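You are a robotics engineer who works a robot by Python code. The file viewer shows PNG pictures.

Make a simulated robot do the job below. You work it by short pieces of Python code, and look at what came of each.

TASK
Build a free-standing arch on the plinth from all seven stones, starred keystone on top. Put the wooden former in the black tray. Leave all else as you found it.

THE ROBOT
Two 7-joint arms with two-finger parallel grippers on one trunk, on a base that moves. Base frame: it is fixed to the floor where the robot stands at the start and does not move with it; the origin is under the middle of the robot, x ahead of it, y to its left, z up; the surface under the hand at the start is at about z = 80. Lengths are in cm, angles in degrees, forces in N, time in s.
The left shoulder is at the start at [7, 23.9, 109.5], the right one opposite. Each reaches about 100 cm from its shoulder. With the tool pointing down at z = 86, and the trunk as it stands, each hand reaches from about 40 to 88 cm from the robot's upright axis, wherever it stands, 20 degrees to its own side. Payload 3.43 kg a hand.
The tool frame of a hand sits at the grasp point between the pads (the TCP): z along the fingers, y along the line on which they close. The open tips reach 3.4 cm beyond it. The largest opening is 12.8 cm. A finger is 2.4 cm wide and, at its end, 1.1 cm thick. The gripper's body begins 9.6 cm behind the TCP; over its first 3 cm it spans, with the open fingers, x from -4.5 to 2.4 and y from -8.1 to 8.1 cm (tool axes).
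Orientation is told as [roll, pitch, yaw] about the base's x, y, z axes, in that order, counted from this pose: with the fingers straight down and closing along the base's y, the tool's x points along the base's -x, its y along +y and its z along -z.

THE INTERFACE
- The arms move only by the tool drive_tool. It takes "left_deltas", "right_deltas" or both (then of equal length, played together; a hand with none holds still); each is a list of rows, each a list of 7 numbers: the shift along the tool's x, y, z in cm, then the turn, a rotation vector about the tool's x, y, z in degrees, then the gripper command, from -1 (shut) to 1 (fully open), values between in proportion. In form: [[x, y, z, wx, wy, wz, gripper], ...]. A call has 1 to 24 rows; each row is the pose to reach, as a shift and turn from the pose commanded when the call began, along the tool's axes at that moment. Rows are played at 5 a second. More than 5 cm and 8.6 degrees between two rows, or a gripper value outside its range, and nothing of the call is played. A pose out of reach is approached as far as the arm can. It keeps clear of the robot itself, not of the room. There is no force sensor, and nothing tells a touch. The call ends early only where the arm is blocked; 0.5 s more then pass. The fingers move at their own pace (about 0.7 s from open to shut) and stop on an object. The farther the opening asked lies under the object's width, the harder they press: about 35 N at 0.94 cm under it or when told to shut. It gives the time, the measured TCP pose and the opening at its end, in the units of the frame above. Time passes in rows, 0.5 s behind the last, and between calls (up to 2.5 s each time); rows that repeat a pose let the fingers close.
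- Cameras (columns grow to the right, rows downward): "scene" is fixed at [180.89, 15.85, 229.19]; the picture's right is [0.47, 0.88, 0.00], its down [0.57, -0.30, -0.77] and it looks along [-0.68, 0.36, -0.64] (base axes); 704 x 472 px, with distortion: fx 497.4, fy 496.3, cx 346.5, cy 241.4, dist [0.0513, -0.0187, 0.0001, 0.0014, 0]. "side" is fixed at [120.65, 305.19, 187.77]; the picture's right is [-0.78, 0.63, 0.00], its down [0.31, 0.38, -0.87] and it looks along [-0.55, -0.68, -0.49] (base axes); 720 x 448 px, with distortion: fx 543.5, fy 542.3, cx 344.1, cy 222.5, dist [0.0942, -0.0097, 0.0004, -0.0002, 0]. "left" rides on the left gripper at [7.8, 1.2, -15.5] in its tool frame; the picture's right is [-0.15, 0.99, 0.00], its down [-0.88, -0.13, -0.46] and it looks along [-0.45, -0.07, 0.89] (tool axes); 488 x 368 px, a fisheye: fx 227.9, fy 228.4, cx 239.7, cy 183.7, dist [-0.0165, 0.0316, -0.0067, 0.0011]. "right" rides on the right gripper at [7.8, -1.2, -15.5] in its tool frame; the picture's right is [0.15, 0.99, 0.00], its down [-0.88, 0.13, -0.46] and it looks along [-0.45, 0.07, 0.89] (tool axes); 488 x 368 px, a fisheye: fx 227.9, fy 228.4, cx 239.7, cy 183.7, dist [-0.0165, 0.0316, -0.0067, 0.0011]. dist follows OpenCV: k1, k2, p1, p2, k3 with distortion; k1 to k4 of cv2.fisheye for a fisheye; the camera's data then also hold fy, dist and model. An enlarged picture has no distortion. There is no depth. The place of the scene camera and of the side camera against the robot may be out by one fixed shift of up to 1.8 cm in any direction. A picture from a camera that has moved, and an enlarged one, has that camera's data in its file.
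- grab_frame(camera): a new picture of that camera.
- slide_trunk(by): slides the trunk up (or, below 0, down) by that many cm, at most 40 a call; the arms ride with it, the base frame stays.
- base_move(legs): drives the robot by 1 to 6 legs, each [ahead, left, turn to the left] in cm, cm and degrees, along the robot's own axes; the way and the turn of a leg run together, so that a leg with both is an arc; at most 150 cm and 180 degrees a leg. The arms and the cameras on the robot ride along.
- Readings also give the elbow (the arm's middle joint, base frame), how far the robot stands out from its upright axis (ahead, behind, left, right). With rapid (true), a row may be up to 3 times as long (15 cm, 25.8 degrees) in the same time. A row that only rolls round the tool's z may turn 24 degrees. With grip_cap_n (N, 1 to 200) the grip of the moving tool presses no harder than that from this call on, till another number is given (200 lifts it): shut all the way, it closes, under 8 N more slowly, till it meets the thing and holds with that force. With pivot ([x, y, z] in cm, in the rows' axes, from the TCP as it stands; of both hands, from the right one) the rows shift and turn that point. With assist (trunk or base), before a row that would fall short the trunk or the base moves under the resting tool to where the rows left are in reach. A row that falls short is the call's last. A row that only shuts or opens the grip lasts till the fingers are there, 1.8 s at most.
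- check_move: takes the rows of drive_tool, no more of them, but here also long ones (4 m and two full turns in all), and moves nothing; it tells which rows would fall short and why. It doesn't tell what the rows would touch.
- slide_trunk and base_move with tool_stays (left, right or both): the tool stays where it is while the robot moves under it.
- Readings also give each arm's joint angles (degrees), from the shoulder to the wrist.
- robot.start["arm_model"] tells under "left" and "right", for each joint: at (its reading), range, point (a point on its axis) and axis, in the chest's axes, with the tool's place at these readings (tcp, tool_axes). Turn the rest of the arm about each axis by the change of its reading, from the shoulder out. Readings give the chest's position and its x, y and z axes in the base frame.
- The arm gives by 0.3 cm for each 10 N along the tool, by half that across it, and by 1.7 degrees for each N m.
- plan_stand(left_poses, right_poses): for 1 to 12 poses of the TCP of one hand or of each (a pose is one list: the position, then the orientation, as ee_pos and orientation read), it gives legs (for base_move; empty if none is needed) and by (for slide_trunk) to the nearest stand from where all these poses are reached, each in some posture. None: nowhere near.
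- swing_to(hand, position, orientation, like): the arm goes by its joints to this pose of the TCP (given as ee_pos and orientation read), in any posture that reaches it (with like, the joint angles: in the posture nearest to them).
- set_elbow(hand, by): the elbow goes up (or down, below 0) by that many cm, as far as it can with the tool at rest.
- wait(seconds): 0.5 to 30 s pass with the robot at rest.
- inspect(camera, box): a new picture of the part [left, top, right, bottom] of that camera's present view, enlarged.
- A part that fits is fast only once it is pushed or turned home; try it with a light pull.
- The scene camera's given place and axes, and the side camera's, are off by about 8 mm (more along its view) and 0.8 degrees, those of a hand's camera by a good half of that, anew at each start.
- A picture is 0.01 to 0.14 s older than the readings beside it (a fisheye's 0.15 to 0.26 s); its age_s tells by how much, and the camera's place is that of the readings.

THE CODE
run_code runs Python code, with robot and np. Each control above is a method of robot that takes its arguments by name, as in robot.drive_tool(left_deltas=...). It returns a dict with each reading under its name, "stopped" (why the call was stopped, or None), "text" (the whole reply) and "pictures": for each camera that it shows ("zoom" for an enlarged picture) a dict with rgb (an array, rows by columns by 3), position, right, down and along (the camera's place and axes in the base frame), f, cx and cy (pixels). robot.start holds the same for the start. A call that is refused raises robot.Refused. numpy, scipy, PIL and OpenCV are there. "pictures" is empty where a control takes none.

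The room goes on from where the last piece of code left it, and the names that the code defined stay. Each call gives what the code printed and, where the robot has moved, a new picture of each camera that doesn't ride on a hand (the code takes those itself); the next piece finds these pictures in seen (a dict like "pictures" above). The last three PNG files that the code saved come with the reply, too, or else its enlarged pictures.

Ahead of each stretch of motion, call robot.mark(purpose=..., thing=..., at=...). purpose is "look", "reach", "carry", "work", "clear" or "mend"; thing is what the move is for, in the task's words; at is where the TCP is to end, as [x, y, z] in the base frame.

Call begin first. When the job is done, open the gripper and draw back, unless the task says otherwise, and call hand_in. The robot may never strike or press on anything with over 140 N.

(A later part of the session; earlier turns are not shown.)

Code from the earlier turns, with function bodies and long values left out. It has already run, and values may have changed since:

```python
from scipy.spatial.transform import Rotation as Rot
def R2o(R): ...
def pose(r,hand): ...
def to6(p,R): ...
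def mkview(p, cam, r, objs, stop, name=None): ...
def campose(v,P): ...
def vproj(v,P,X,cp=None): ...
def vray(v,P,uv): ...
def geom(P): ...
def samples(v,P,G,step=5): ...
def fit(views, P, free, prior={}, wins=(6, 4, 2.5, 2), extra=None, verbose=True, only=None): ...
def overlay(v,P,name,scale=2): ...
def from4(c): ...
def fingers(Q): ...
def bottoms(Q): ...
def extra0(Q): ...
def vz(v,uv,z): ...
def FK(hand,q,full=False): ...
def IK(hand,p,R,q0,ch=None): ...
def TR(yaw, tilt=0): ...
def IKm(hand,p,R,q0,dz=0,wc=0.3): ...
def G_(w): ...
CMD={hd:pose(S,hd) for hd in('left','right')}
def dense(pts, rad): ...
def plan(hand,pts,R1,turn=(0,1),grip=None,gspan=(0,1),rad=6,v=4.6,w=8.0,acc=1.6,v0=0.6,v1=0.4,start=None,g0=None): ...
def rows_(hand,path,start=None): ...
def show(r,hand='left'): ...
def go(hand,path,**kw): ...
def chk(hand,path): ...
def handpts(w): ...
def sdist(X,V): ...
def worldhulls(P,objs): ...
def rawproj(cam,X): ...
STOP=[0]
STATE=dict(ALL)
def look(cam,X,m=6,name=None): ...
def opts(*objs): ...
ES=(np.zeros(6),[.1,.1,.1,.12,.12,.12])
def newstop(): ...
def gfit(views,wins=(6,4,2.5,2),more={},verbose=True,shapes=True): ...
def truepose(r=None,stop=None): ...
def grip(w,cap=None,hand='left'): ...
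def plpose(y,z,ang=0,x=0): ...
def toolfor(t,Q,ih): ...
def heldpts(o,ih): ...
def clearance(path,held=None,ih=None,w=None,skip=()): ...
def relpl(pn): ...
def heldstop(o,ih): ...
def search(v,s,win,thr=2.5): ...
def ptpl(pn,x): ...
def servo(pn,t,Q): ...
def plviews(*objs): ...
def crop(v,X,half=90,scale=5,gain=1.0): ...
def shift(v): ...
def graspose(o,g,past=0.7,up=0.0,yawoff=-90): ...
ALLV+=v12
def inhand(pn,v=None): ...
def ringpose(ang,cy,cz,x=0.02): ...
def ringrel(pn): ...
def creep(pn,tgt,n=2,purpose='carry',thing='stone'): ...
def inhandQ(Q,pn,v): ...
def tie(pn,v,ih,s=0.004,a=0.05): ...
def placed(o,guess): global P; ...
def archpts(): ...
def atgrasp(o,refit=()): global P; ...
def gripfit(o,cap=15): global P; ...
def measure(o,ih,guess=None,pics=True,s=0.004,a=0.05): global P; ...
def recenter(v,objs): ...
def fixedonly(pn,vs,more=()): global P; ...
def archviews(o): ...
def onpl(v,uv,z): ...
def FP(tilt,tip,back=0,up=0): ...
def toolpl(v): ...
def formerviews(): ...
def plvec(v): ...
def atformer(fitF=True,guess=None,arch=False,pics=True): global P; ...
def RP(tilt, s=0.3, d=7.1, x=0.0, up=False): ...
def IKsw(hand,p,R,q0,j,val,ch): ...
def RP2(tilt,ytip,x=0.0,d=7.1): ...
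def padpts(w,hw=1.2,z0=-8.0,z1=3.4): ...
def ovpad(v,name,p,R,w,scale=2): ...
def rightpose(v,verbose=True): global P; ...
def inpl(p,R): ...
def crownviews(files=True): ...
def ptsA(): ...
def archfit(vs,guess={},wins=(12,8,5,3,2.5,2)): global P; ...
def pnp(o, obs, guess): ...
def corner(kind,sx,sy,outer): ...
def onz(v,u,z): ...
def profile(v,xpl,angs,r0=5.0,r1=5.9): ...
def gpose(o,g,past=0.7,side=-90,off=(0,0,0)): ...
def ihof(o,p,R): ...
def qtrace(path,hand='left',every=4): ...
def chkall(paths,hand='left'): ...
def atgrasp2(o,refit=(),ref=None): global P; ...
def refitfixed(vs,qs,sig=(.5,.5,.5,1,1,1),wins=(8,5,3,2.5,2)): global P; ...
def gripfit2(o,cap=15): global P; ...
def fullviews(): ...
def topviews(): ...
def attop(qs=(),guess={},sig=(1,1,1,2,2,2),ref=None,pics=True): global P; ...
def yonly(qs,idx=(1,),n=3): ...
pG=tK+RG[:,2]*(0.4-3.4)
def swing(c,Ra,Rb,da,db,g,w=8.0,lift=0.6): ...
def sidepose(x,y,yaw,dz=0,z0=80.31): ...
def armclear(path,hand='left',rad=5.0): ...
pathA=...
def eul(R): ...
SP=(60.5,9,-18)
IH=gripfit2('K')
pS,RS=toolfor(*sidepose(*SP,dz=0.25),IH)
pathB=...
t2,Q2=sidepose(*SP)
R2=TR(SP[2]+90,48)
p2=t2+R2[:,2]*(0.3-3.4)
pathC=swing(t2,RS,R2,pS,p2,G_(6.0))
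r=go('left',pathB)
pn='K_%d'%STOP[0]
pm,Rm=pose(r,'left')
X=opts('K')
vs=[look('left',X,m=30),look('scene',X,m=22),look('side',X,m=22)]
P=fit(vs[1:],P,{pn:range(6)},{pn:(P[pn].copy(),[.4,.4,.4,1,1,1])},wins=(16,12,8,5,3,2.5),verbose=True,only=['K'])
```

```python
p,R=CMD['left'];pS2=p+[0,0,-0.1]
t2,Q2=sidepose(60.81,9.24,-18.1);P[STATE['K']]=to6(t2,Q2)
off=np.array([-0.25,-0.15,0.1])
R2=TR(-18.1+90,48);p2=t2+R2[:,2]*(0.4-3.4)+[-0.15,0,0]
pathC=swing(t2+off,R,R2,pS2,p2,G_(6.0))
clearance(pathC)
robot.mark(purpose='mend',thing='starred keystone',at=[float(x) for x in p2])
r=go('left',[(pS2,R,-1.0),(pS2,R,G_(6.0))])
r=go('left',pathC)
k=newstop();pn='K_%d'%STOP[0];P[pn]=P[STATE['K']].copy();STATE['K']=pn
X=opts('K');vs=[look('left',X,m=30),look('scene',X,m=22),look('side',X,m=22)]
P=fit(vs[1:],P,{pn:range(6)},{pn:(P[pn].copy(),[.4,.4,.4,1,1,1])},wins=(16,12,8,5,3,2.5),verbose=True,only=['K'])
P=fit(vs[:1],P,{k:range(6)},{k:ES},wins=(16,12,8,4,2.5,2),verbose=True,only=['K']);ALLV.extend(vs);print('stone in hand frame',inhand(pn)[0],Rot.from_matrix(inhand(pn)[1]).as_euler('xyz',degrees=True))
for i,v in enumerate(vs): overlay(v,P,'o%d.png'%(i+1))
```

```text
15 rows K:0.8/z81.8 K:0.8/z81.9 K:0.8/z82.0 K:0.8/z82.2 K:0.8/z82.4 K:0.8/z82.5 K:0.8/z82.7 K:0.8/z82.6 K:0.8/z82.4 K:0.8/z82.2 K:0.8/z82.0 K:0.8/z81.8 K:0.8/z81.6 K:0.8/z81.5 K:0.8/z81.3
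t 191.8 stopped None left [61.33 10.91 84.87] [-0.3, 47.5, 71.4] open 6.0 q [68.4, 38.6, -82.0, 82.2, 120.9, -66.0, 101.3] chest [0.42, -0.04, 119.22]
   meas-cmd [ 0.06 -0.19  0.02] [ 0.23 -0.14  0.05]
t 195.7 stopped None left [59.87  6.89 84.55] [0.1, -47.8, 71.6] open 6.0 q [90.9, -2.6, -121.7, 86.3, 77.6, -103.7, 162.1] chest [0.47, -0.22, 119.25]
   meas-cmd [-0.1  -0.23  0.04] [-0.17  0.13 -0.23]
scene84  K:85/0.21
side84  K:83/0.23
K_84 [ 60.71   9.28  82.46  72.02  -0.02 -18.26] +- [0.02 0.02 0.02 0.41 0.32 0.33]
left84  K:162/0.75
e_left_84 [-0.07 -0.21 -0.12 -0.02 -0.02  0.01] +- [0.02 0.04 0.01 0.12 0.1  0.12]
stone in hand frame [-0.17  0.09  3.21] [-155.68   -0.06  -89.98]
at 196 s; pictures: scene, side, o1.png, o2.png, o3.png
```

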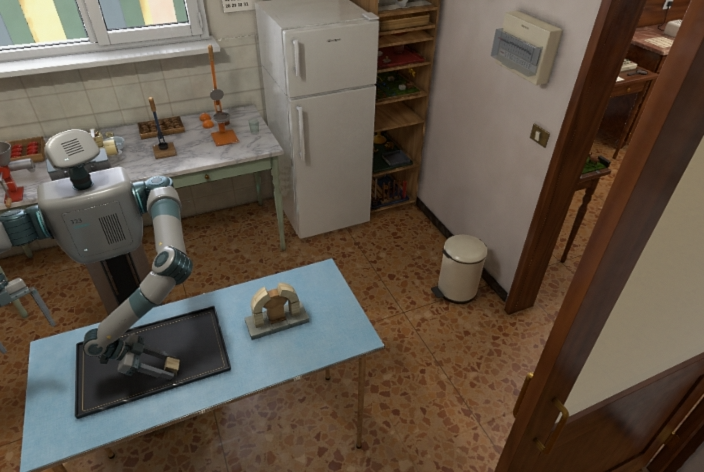

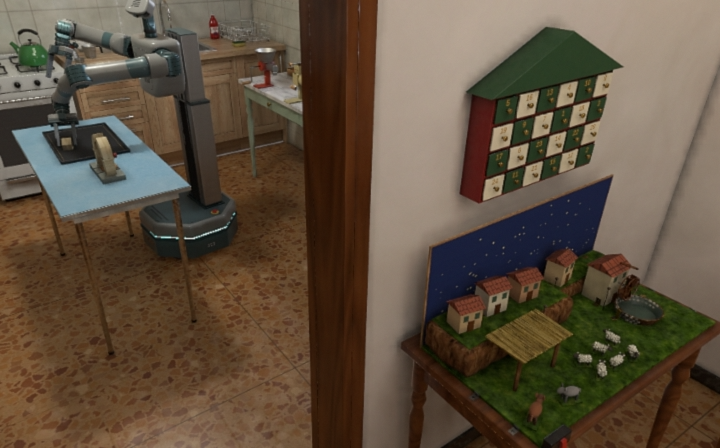

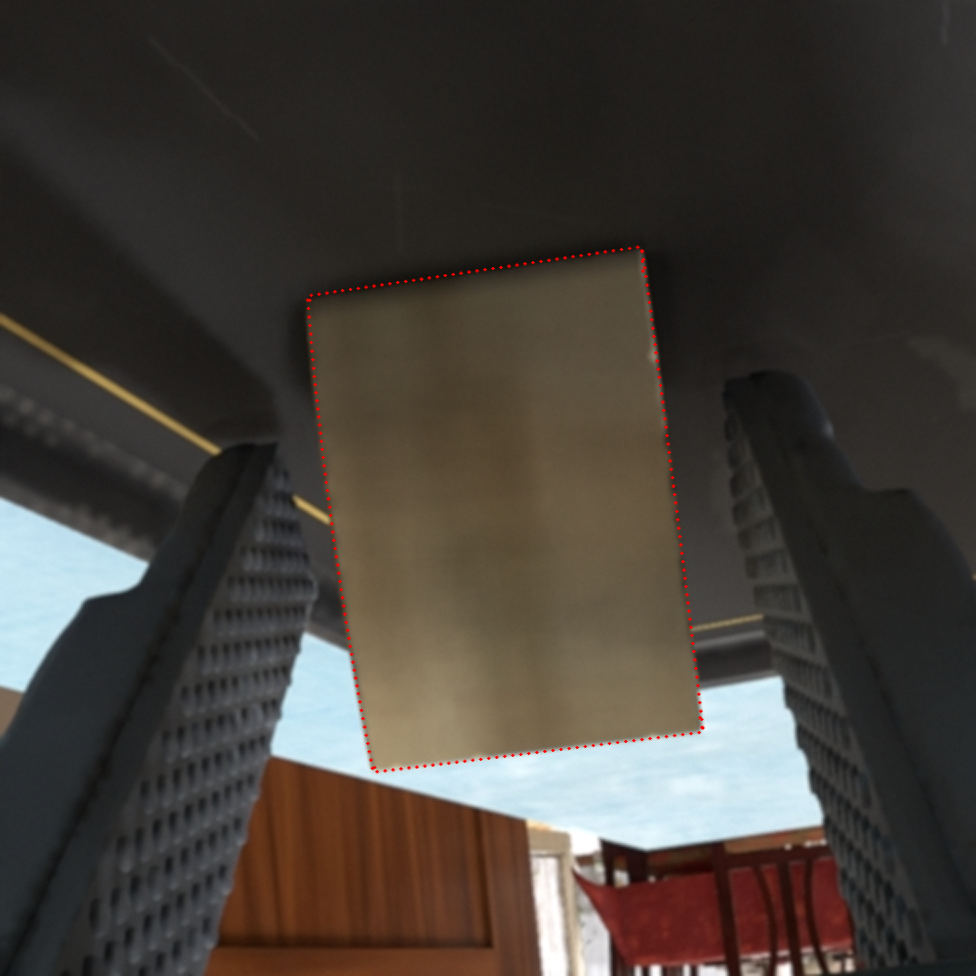

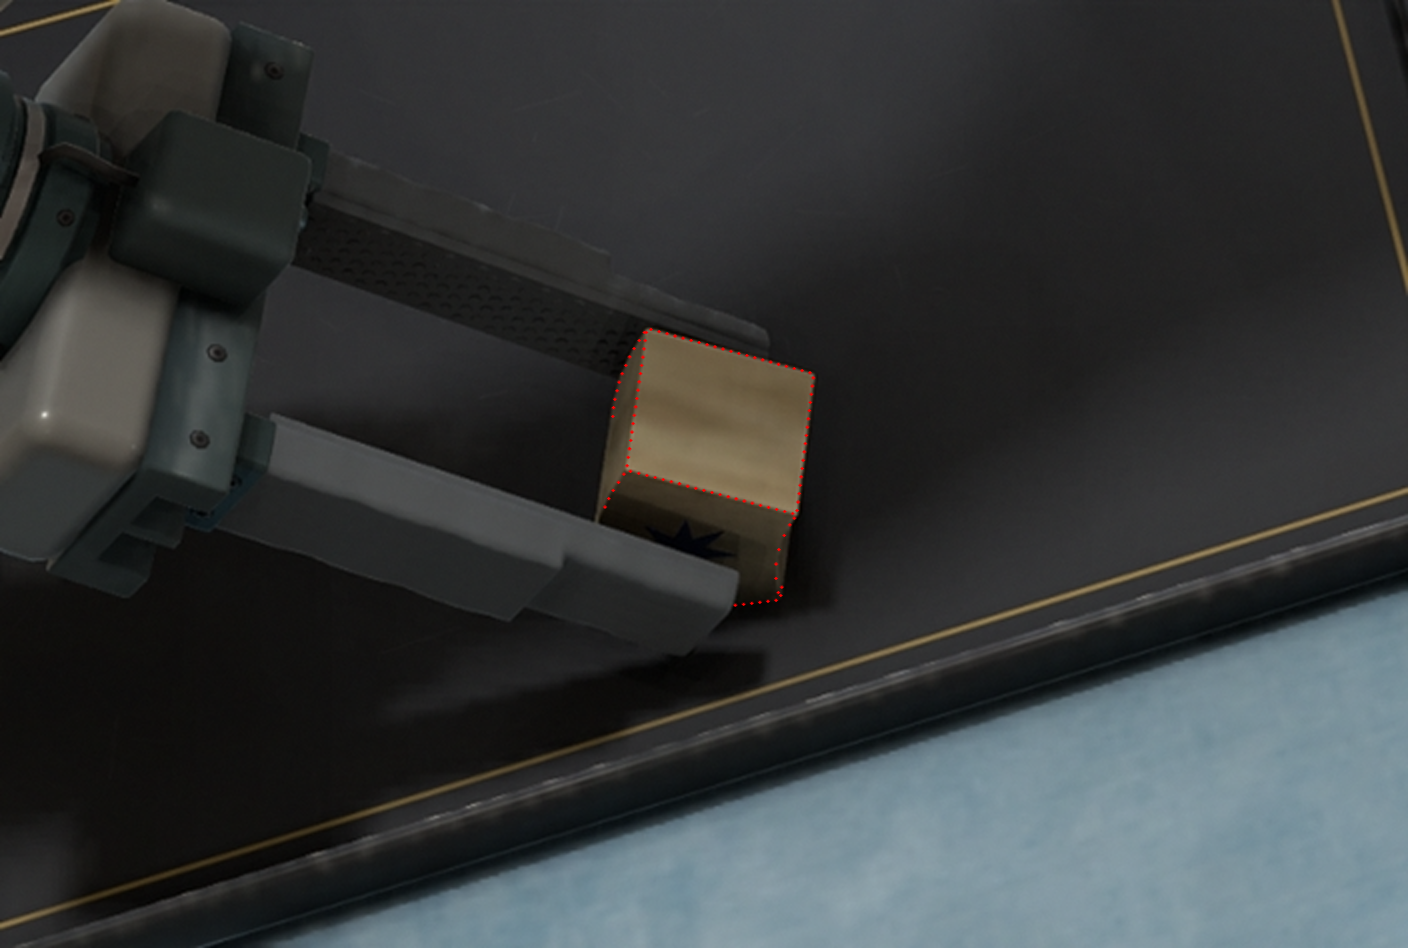

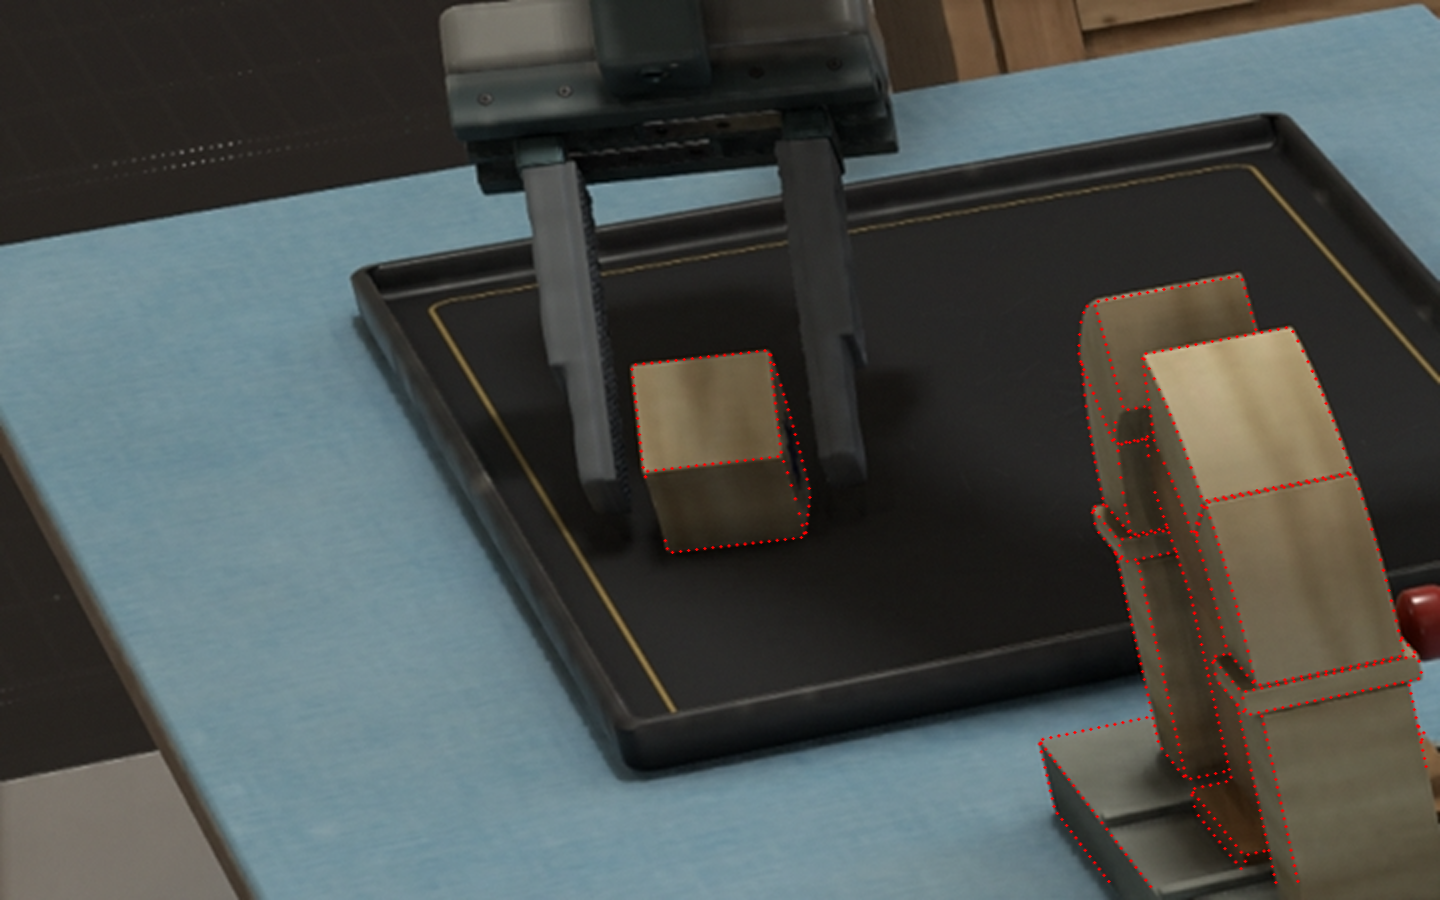

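```python
IH=gripfit2('K')
pT,RT=toolfor(*ringpose(0,-0.02,9.3,0.04),IH);print(pT,R2o(RT),RT[:,2])
p2=CMD['left'][0]
pathD=plan('left',[p2+[0,1,8],plpose(-12,28,0,1)[0],pT+[0,0,6.5],pT],RT,turn=(0.08,0.75),rad=[5,8,3.5],v=4.4,acc=1.0,v0=0.4,v1=0.2,w=8.2)
clearance(pathD,'K',IH,w=4.2);chk('left',pathD);armclear(pathD)
```

```text
t 197.4 stopped None left [60.05  7.14 84.59] [0.1, -47.8, 72.0] open 4.17 q [90.7, -2.6, -121.7, 86.0, 77.6, -103.8, 162.1] chest [0.48, -0.22, 119.25]
   meas-cmd [0.08 0.02 0.08] [-0.17  0.13  0.17]
left85  K:111/0.27
e_left_85 [-0.04 -0.16 -0.15 -0.01 -0.    0.  ] +- [0.02 0.04 0.01 0.12 0.11 0.12]
in hand [-0.15  0.06  3.06] [-155.74    0.2   -89.84]
[ 55.63  50.92 101.33] [ 0.28 24.26 86.14] [-0.03 -0.41 -0.91]
20 rows PL:25.6/z81.2 V4:25.1/z83.1 V4:22.6/z85.7 V4:19.3/z88.6 V4:17.6/z90.8 V4:16.1/z92.5 PL:14.3/z94.1 V4:13.8/z95.8 A:11.8/z97.5 A:10.5/z99.5 V2:10.8/z101.7 V2:8.7/z103.5 V2:6.6/z104.4 V4:5.9/z104.1 V4:4.2/z103.5 V3:2.7/z101.9 V4:1.3/z99.8 V4:0.8/z98.1 V3:0.5/z97.1 V3:0.4/z96.6
20 rows: every row is in reach
arm clearance [28.0, 29.0, 30.0, 29.0, 28.0, 27.0, 26.0, 23.0, 21.0, 20.0, 18.0, 17.0, 17.0, 17.0, 16.0, 14.0, 12.0, 11.0, 10.0, 9.0]
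at 197 s; pictures: scene, side, o1.png
```

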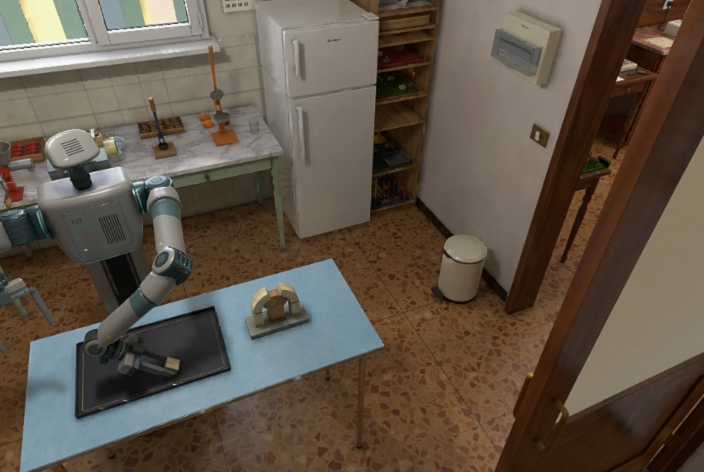

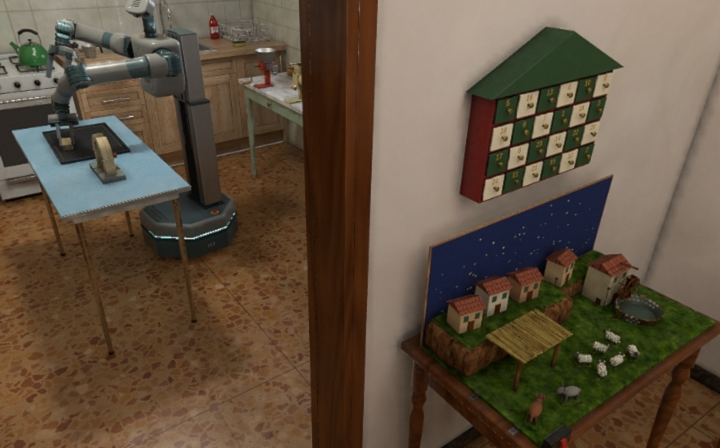

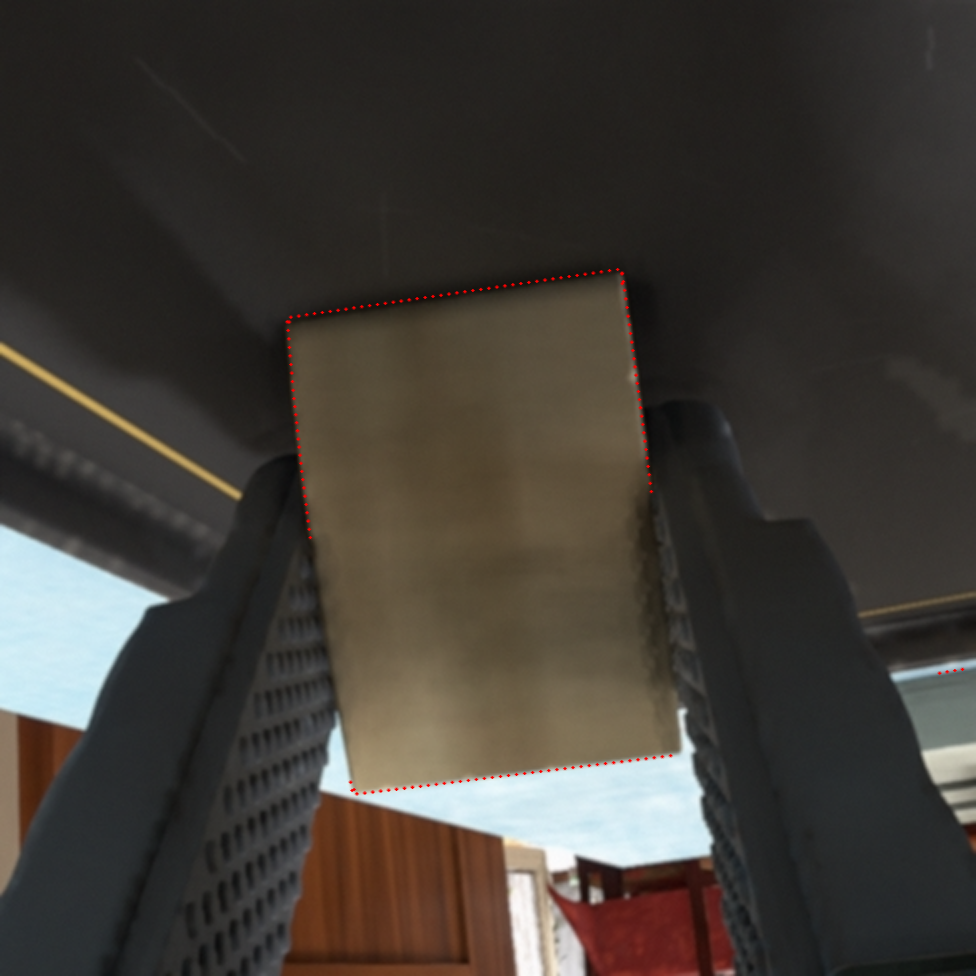

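```python
pT,RT=toolfor(*ringpose(0,-0.02,9.7,0.04),IH)
pathD=plan('left',[p2+[0,1,8],plpose(-12,28,0,1)[0],pT+[0,0,6.5],pT],RT,turn=(0.08,0.75),rad=[5,8,3.5],v=4.4,acc=0.9,v0=0.4,v1=0.2,w=8.2)
robot.mark(purpose='mend',thing='starred keystone',at=[float(x) for x in pT])
r=go('left',pathD)
pn,vs=measure('K',IH,s=0.03,a=0.3)
Pf=fixedonly(pn,vs,['V1','V2','V3','V4','F'])
```

```text
t 202.8 stopped None left [ 55.8   50.94 101.76] [0.2, 24.3, 86.1] open 4.17 q [99.1, 73.0, -95.8, 84.4, 116.4, -89.8, 98.0] chest [0.45, 0.18, 119.49]
   meas-cmd [0.17 0.02 0.03] [-0.05 -0.07 -0.  ]
left86  A:19/0.56 K:117/0.39 V2:24/0.39 V3:9/0.14 V4:70/0.45 PL:45/0.44 F:16/0.23
left86  A:18/0.36 K:96/0.50 V2:34/0.45 V3:8/0.16 V4:64/0.48 PL:55/0.37 F:14/0.39
scene86  A:126/0.61 B:143/0.26 K:75/0.28 V1:95/0.72 V2:117/0.44 V3:95/0.49 V4:155/0.53 PL:65/0.44 F:132/0.30
side86  A:92/0.20 B:105/0.21 K:77/0.24 V1:112/0.37 V2:37/0.20 V3:108/0.25 V4:25/0.63 PL:29/0.30 F:43/0.28
e_left_86 [ 0.04  0.2  -0.04  0.05  0.05  0.03] +- [0.01 0.01 0.02 0.07 0.05 0.06]
K_86 [55.71 50.1  98.75 -0.16  0.08 -3.87] +- [0.01 0.01 0.01 0.16 0.19 0.13]
x 0.24 centre y 0.27 z 9.56 ang 0.16 pitch 0.08 yaw 0.18 | in hand [-0.17  0.06  3.12] [-155.81    0.13  -89.91]
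fixed only: x 0.24 centre y 0.26 z 9.56 ang 0.23 pitch 0.14 yaw 0.16
   V1 x 0.01 centre y 0.09 z 8.10 ang 72.01 pitch -0.10 yaw -0.19
   V2 x -0.01 centre y -0.09 z 8.10 ang -72.06 pitch 0.04 yaw 0.21
   V3 x 0.04 centre y 0.07 z 8.07 ang 35.42 pitch -0.21 yaw 0.06
   V4 x 0.07 centre y -0.08 z 8.08 ang -35.39 pitch -0.16 yaw 0.07
   F (array([-0.56, -0.01,  0.01]), array([0.05, 0.12, 0.17]))
at 203 s; pictures: scene, side, o1.png, o2.png, o3.png
```

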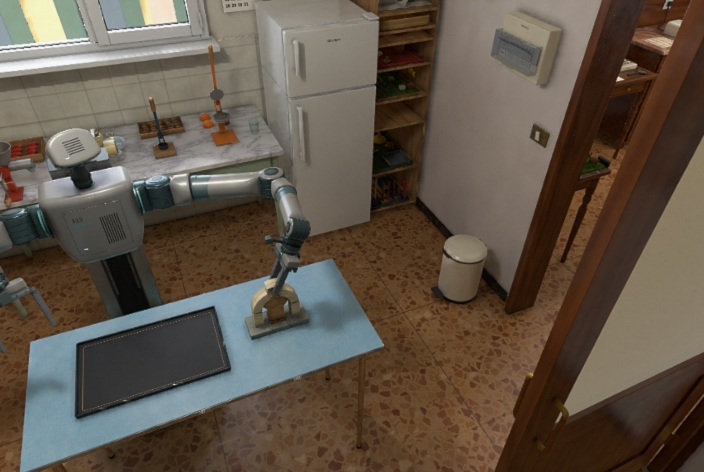

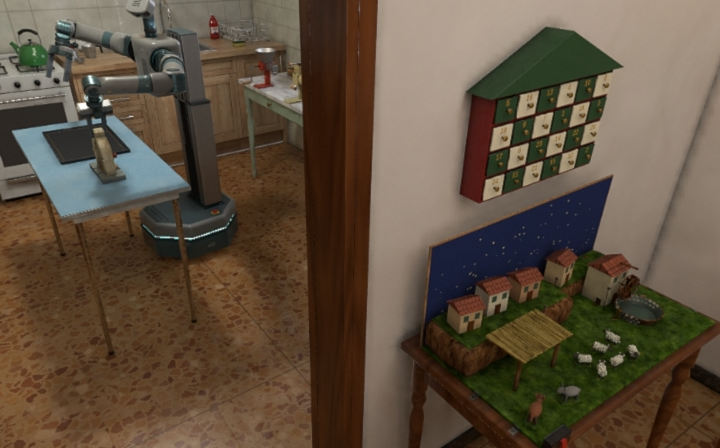

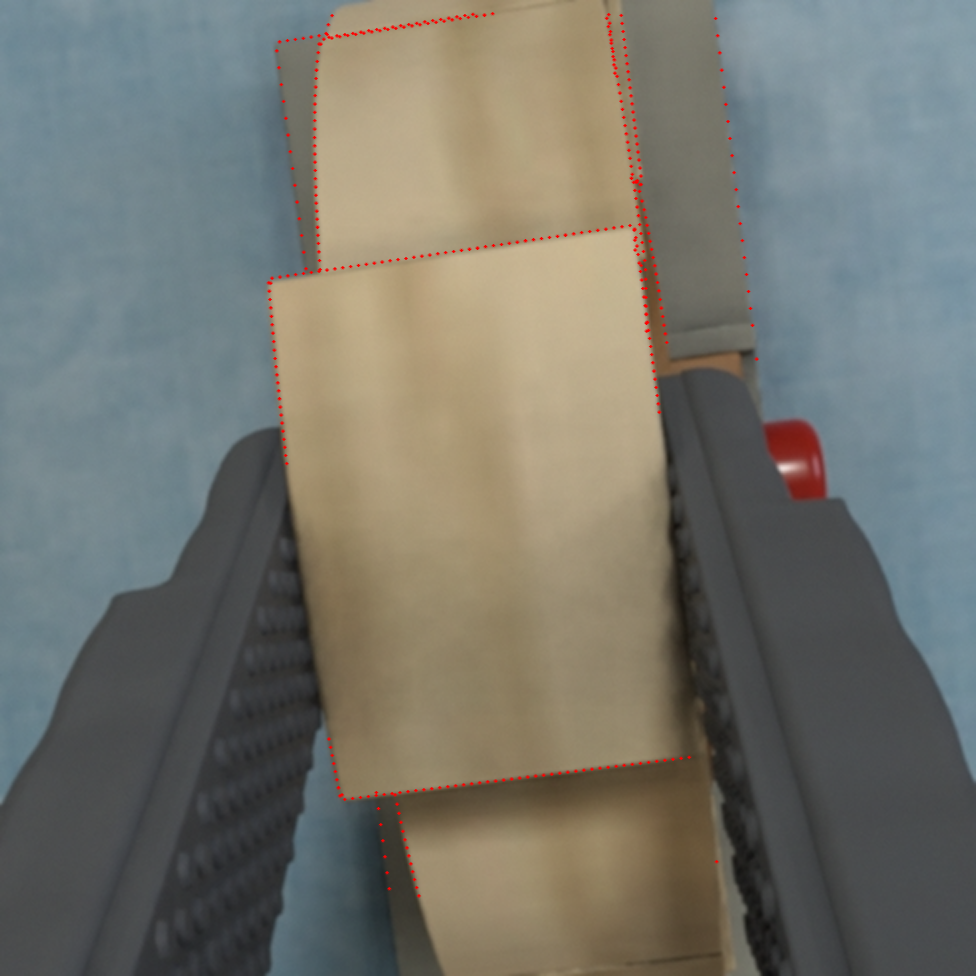

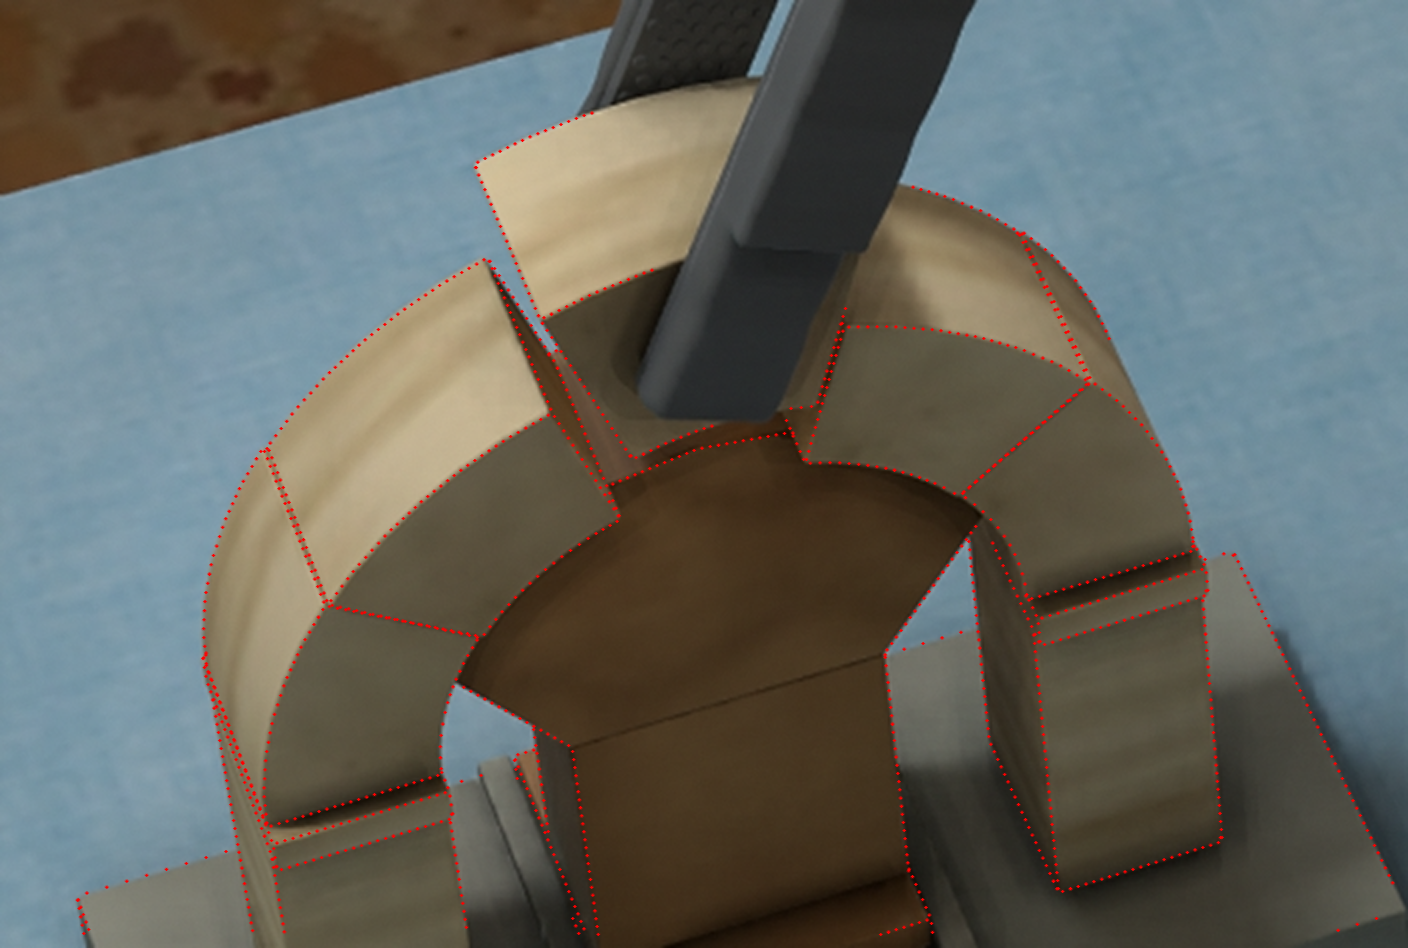

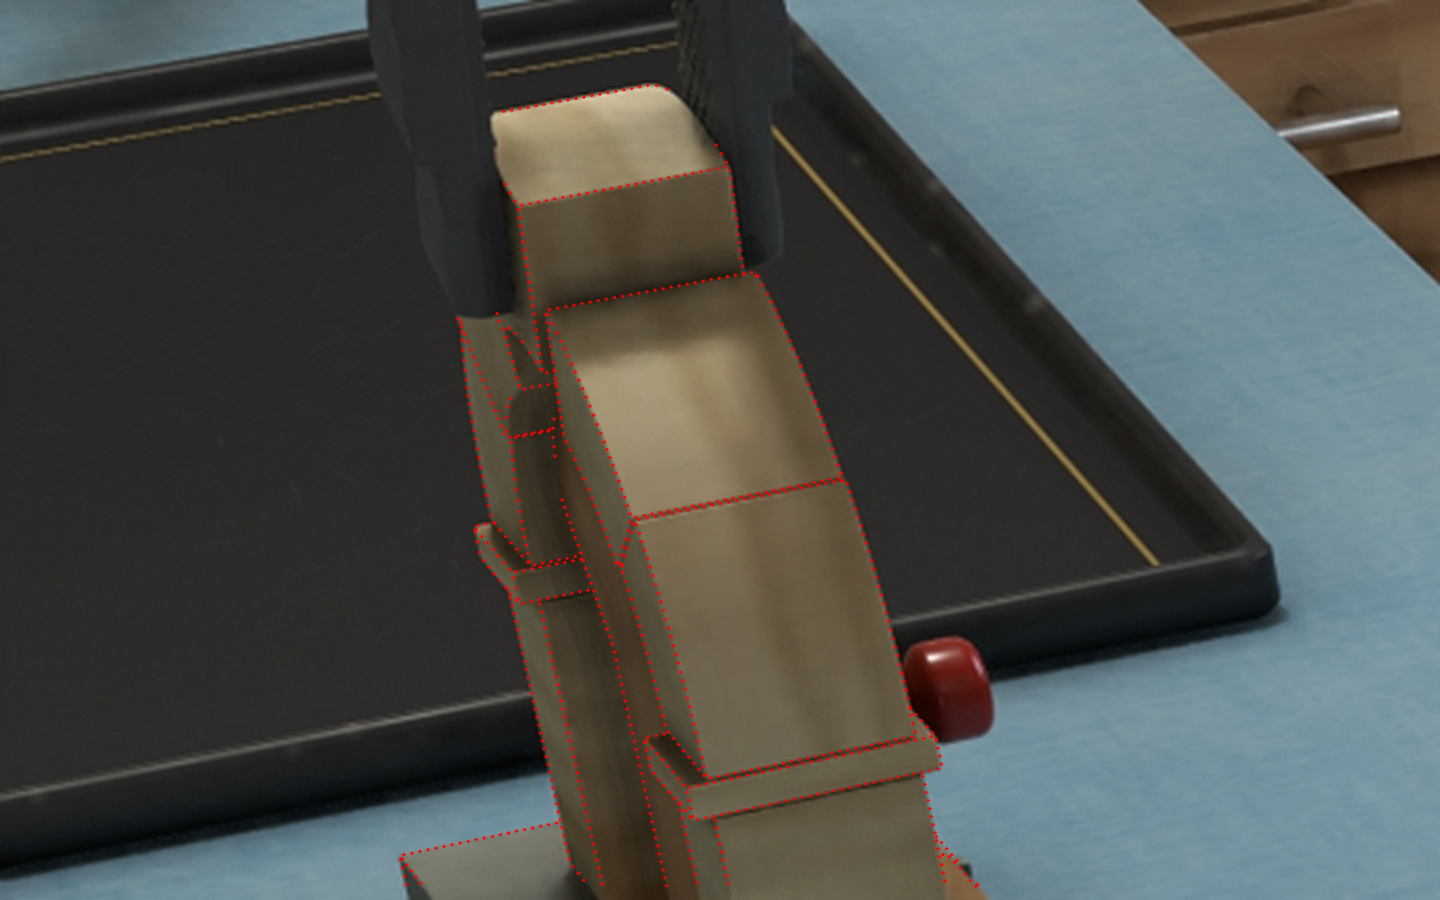

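```python
for q in('V1','V2','V3','V4'): P[STATE[q]]=Pf[STATE[q]]
r=creep(pn,ringpose(0,0.0,8.45,0.04),n=2,purpose='mend',thing='starred keystone')
pn,vs=measure('K',IH,s=0.03,a=0.3)
Pf=fixedonly(pn,vs,['V1','V2','V3','V4','F'])
```

```text
shift [-0.22 -0.28 -1.11]
t 203.6 stopped None left [ 55.58  50.58 100.73] [0.2, 24.3, 86.1] open 4.17 q [97.9, 73.3, -96.0, 85.5, 116.2, -88.3, 98.2] chest [0.45, 0.18, 119.49]
   meas-cmd [ 0.17 -0.06  0.1 ] [-0.21  0.02  0.17]
left87  A:21/0.47 B:6/1.01 K:119/0.29 V2:30/0.62 V3:20/0.31 V4:69/0.44 PL:45/0.48 F:21/0.18
left87  A:20/0.40 B:3/0.53 K:94/0.45 V2:36/0.50 V3:17/0.24 V4:62/0.43 PL:54/0.47 F:15/0.20
scene87  A:132/0.45 B:148/0.24 K:85/0.28 V1:98/0.68 V2:123/0.39 V3:91/0.32 V4:124/0.35 PL:59/0.46 F:122/0.40
side87  A:96/0.16 B:107/0.19 K:76/0.17 V1:114/0.34 V2:40/0.17 V3:115/0.30 V4:17/0.52 PL:28/0.22 F:46/0.18
e_left_87 [ 0.12  0.21 -0.08 -0.    0.11  0.07] +- [0.01 0.01 0.02 0.07 0.05 0.05]
K_87 [55.54 49.73 97.71 -0.19  0.08 -3.72] +- [0.01 0.01 0.01 0.14 0.18 0.11]
x 0.10 centre y -0.11 z 8.53 ang 0.19 pitch 0.08 yaw 0.33 | in hand [-0.19  0.06  3.14] [-155.86    0.21  -90.1 ]
fixed only: x 0.10 centre y -0.11 z 8.53 ang 0.25 pitch 0.10 yaw 0.38
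   V1 x 0.00 centre y 0.09 z 8.10 ang 72.03 pitch -0.12 yaw -0.22
   V2 x -0.01 centre y -0.09 z 8.10 ang -72.03 pitch -0.01 yaw 0.19
   V3 x 0.03 centre y 0.07 z 8.07 ang 35.32 pitch -0.24 yaw 0.07
   V4 x 0.04 centre y -0.06 z 8.07 ang -35.51 pitch -0.06 yaw 0.12
   F (array([-0.57, -0.01,  0.  ]), array([0.04, 0.15, 0.17]))
at 204 s; pictures: scene, side, o1.png, o2.png, o3.png
```

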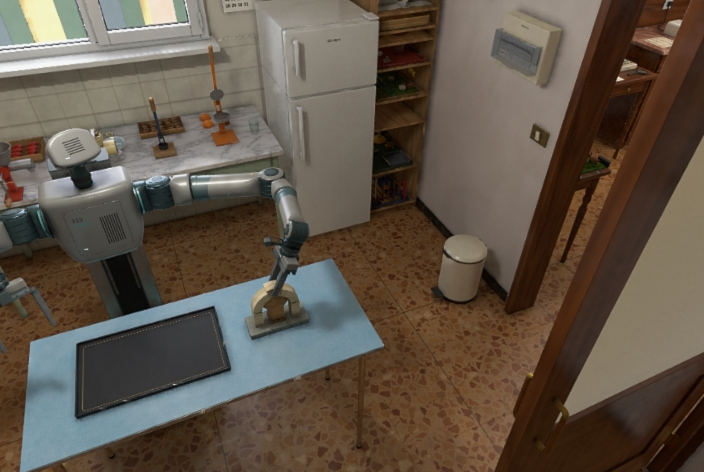

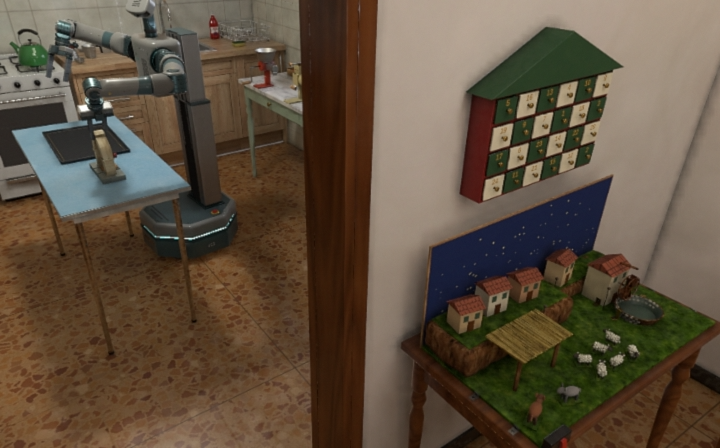

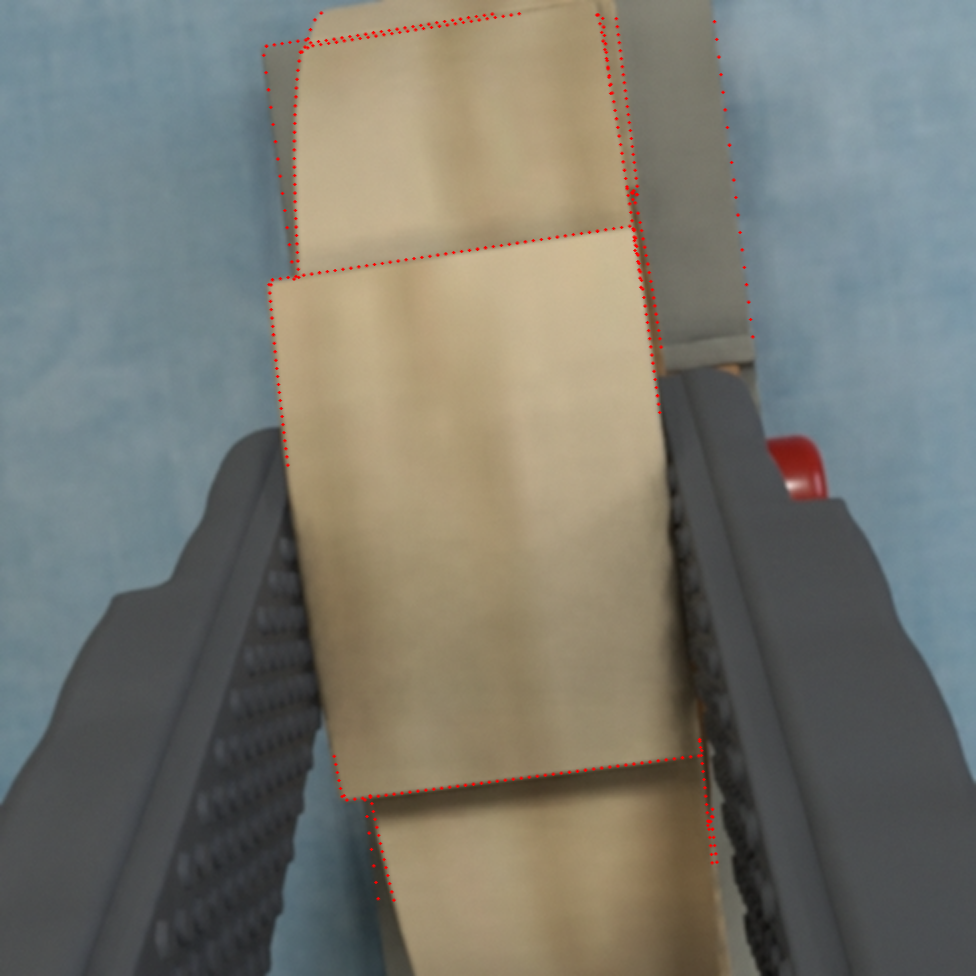

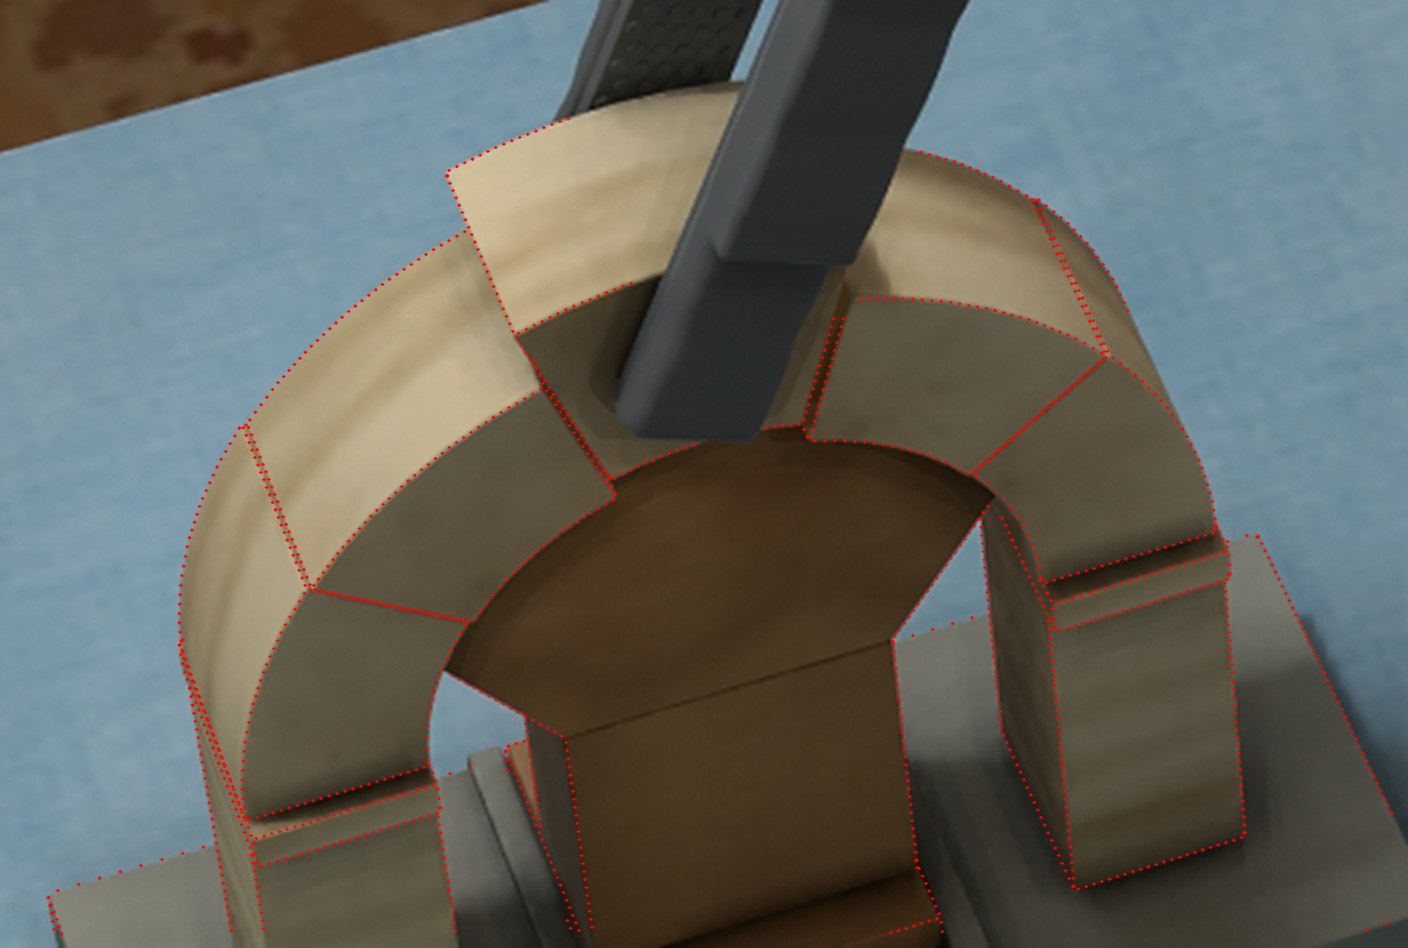

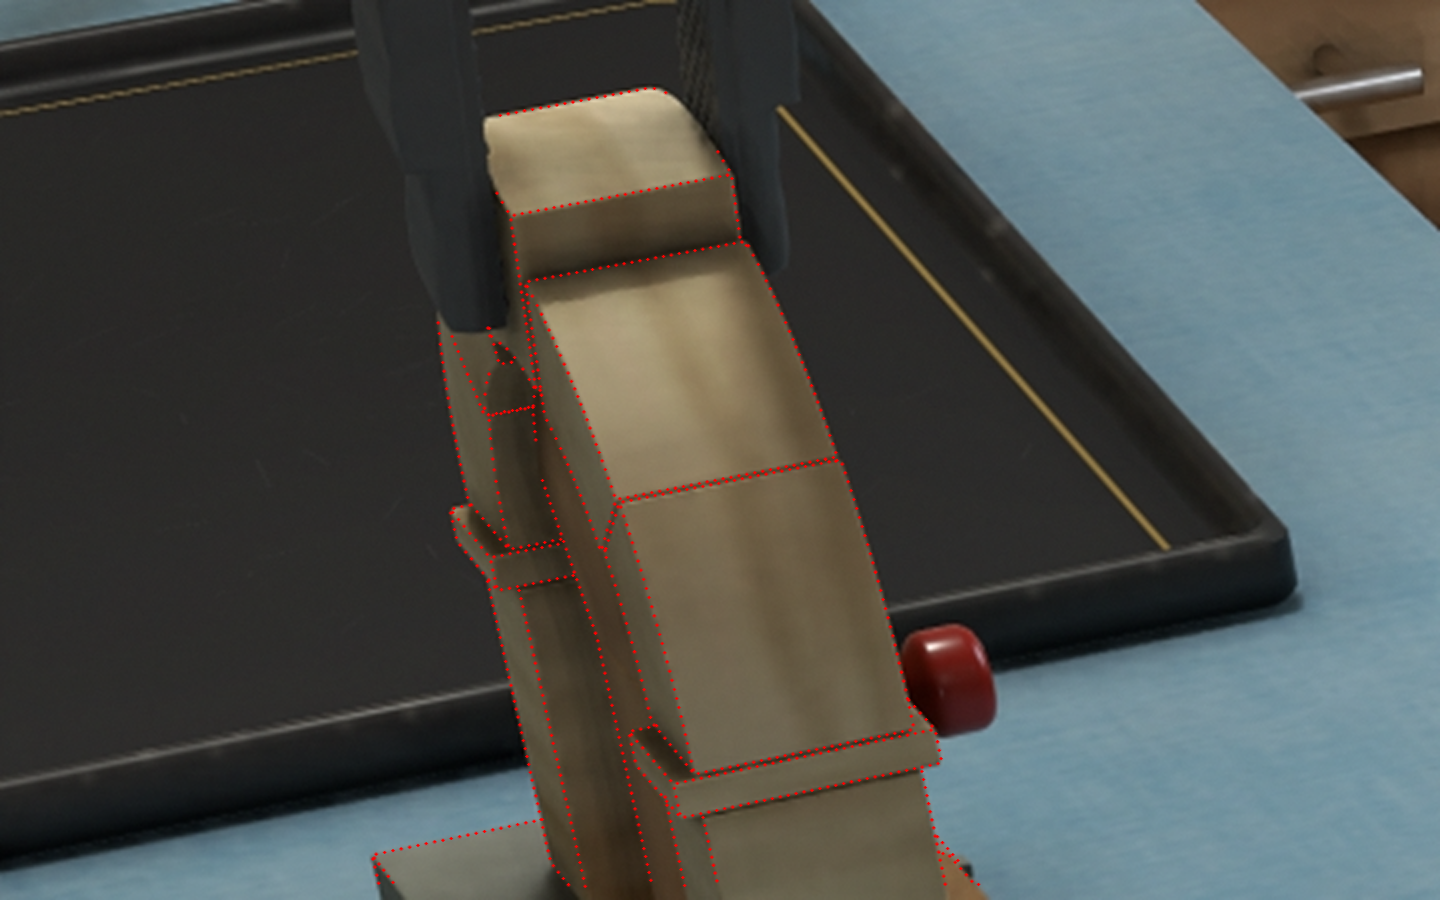

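```python
r=creep(pn,ringpose(0,0.01,8.12,0.04),n=2,purpose='mend',thing='starred keystone')
pn,vs=measure('K',IH,s=0.03,a=0.3)
Pf=fixedonly(pn,vs,['V1','V2','V3','V4','F'])
```

```text
shift [-0.05  0.09 -0.41]
t 204.5 stopped None left [ 55.44  50.6  100.14] [0.0, 24.0, 85.6] open 4.17 q [100.0, 73.4, -99.1, 85.9, 116.5, -87.3, 97.4] chest [0.42, -0.02, 119.32]
   meas-cmd [ 0.08 -0.13 -0.08] [-0.11 -0.09  0.08]
left88  A:20/0.80 B:8/0.22 K:118/0.33 V2:24/0.42 V3:17/0.43 V4:57/0.27 PL:36/0.58 F:14/0.50
left88  A:20/0.43 B:7/0.52 K:93/0.38 V2:40/0.44 V3:13/0.25 V4:60/0.55 PL:47/0.25 F:14/0.50
scene88  A:132/0.62 B:149/0.29 K:82/0.63 V1:98/0.66 V2:127/0.38 V3:92/0.29 V4:125/0.29 PL:57/0.54 F:125/0.35
side88  A:95/0.16 B:112/0.28 K:63/0.30 V1:118/0.42 V2:40/0.12 V3:106/0.17 V4:12/0.73 PL:29/0.22 F:49/0.18
e_left_88 [ 0.17  0.23 -0.05 -0.01 -0.01  0.04] +- [0.01 0.01 0.02 0.07 0.05 0.05]
K_88 [55.37 49.82 97.26  0.19 -0.1  -4.28] +- [0.01 0.01 0.01 0.15 0.2  0.13]
x -0.08 centre y 0.02 z 8.08 ang -0.19 pitch -0.10 yaw -0.24 | in hand [-0.18  0.06  3.12] [-155.75    0.17  -89.99]
fixed only: x -0.06 centre y 0.03 z 8.09 ang -0.15 pitch -0.05 yaw -0.06
   V1 x 0.01 centre y 0.10 z 8.10 ang 72.04 pitch -0.17 yaw -0.24
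   V2 x -0.01 centre y -0.11 z 8.09 ang -72.00 pitch 0.00 yaw 0.13
   V3 x 0.04 centre y 0.06 z 8.09 ang 35.48 pitch -0.19 yaw 0.05
   V4 x 0.05 centre y -0.08 z 8.05 ang -35.50 pitch -0.04 yaw 0.06
   F (array([-0.56, -0.01,  0.01]), array([0.06, 0.15, 0.13]))
at 204 s; pictures: scene, side, o1.png, o2.png, o3.png
```

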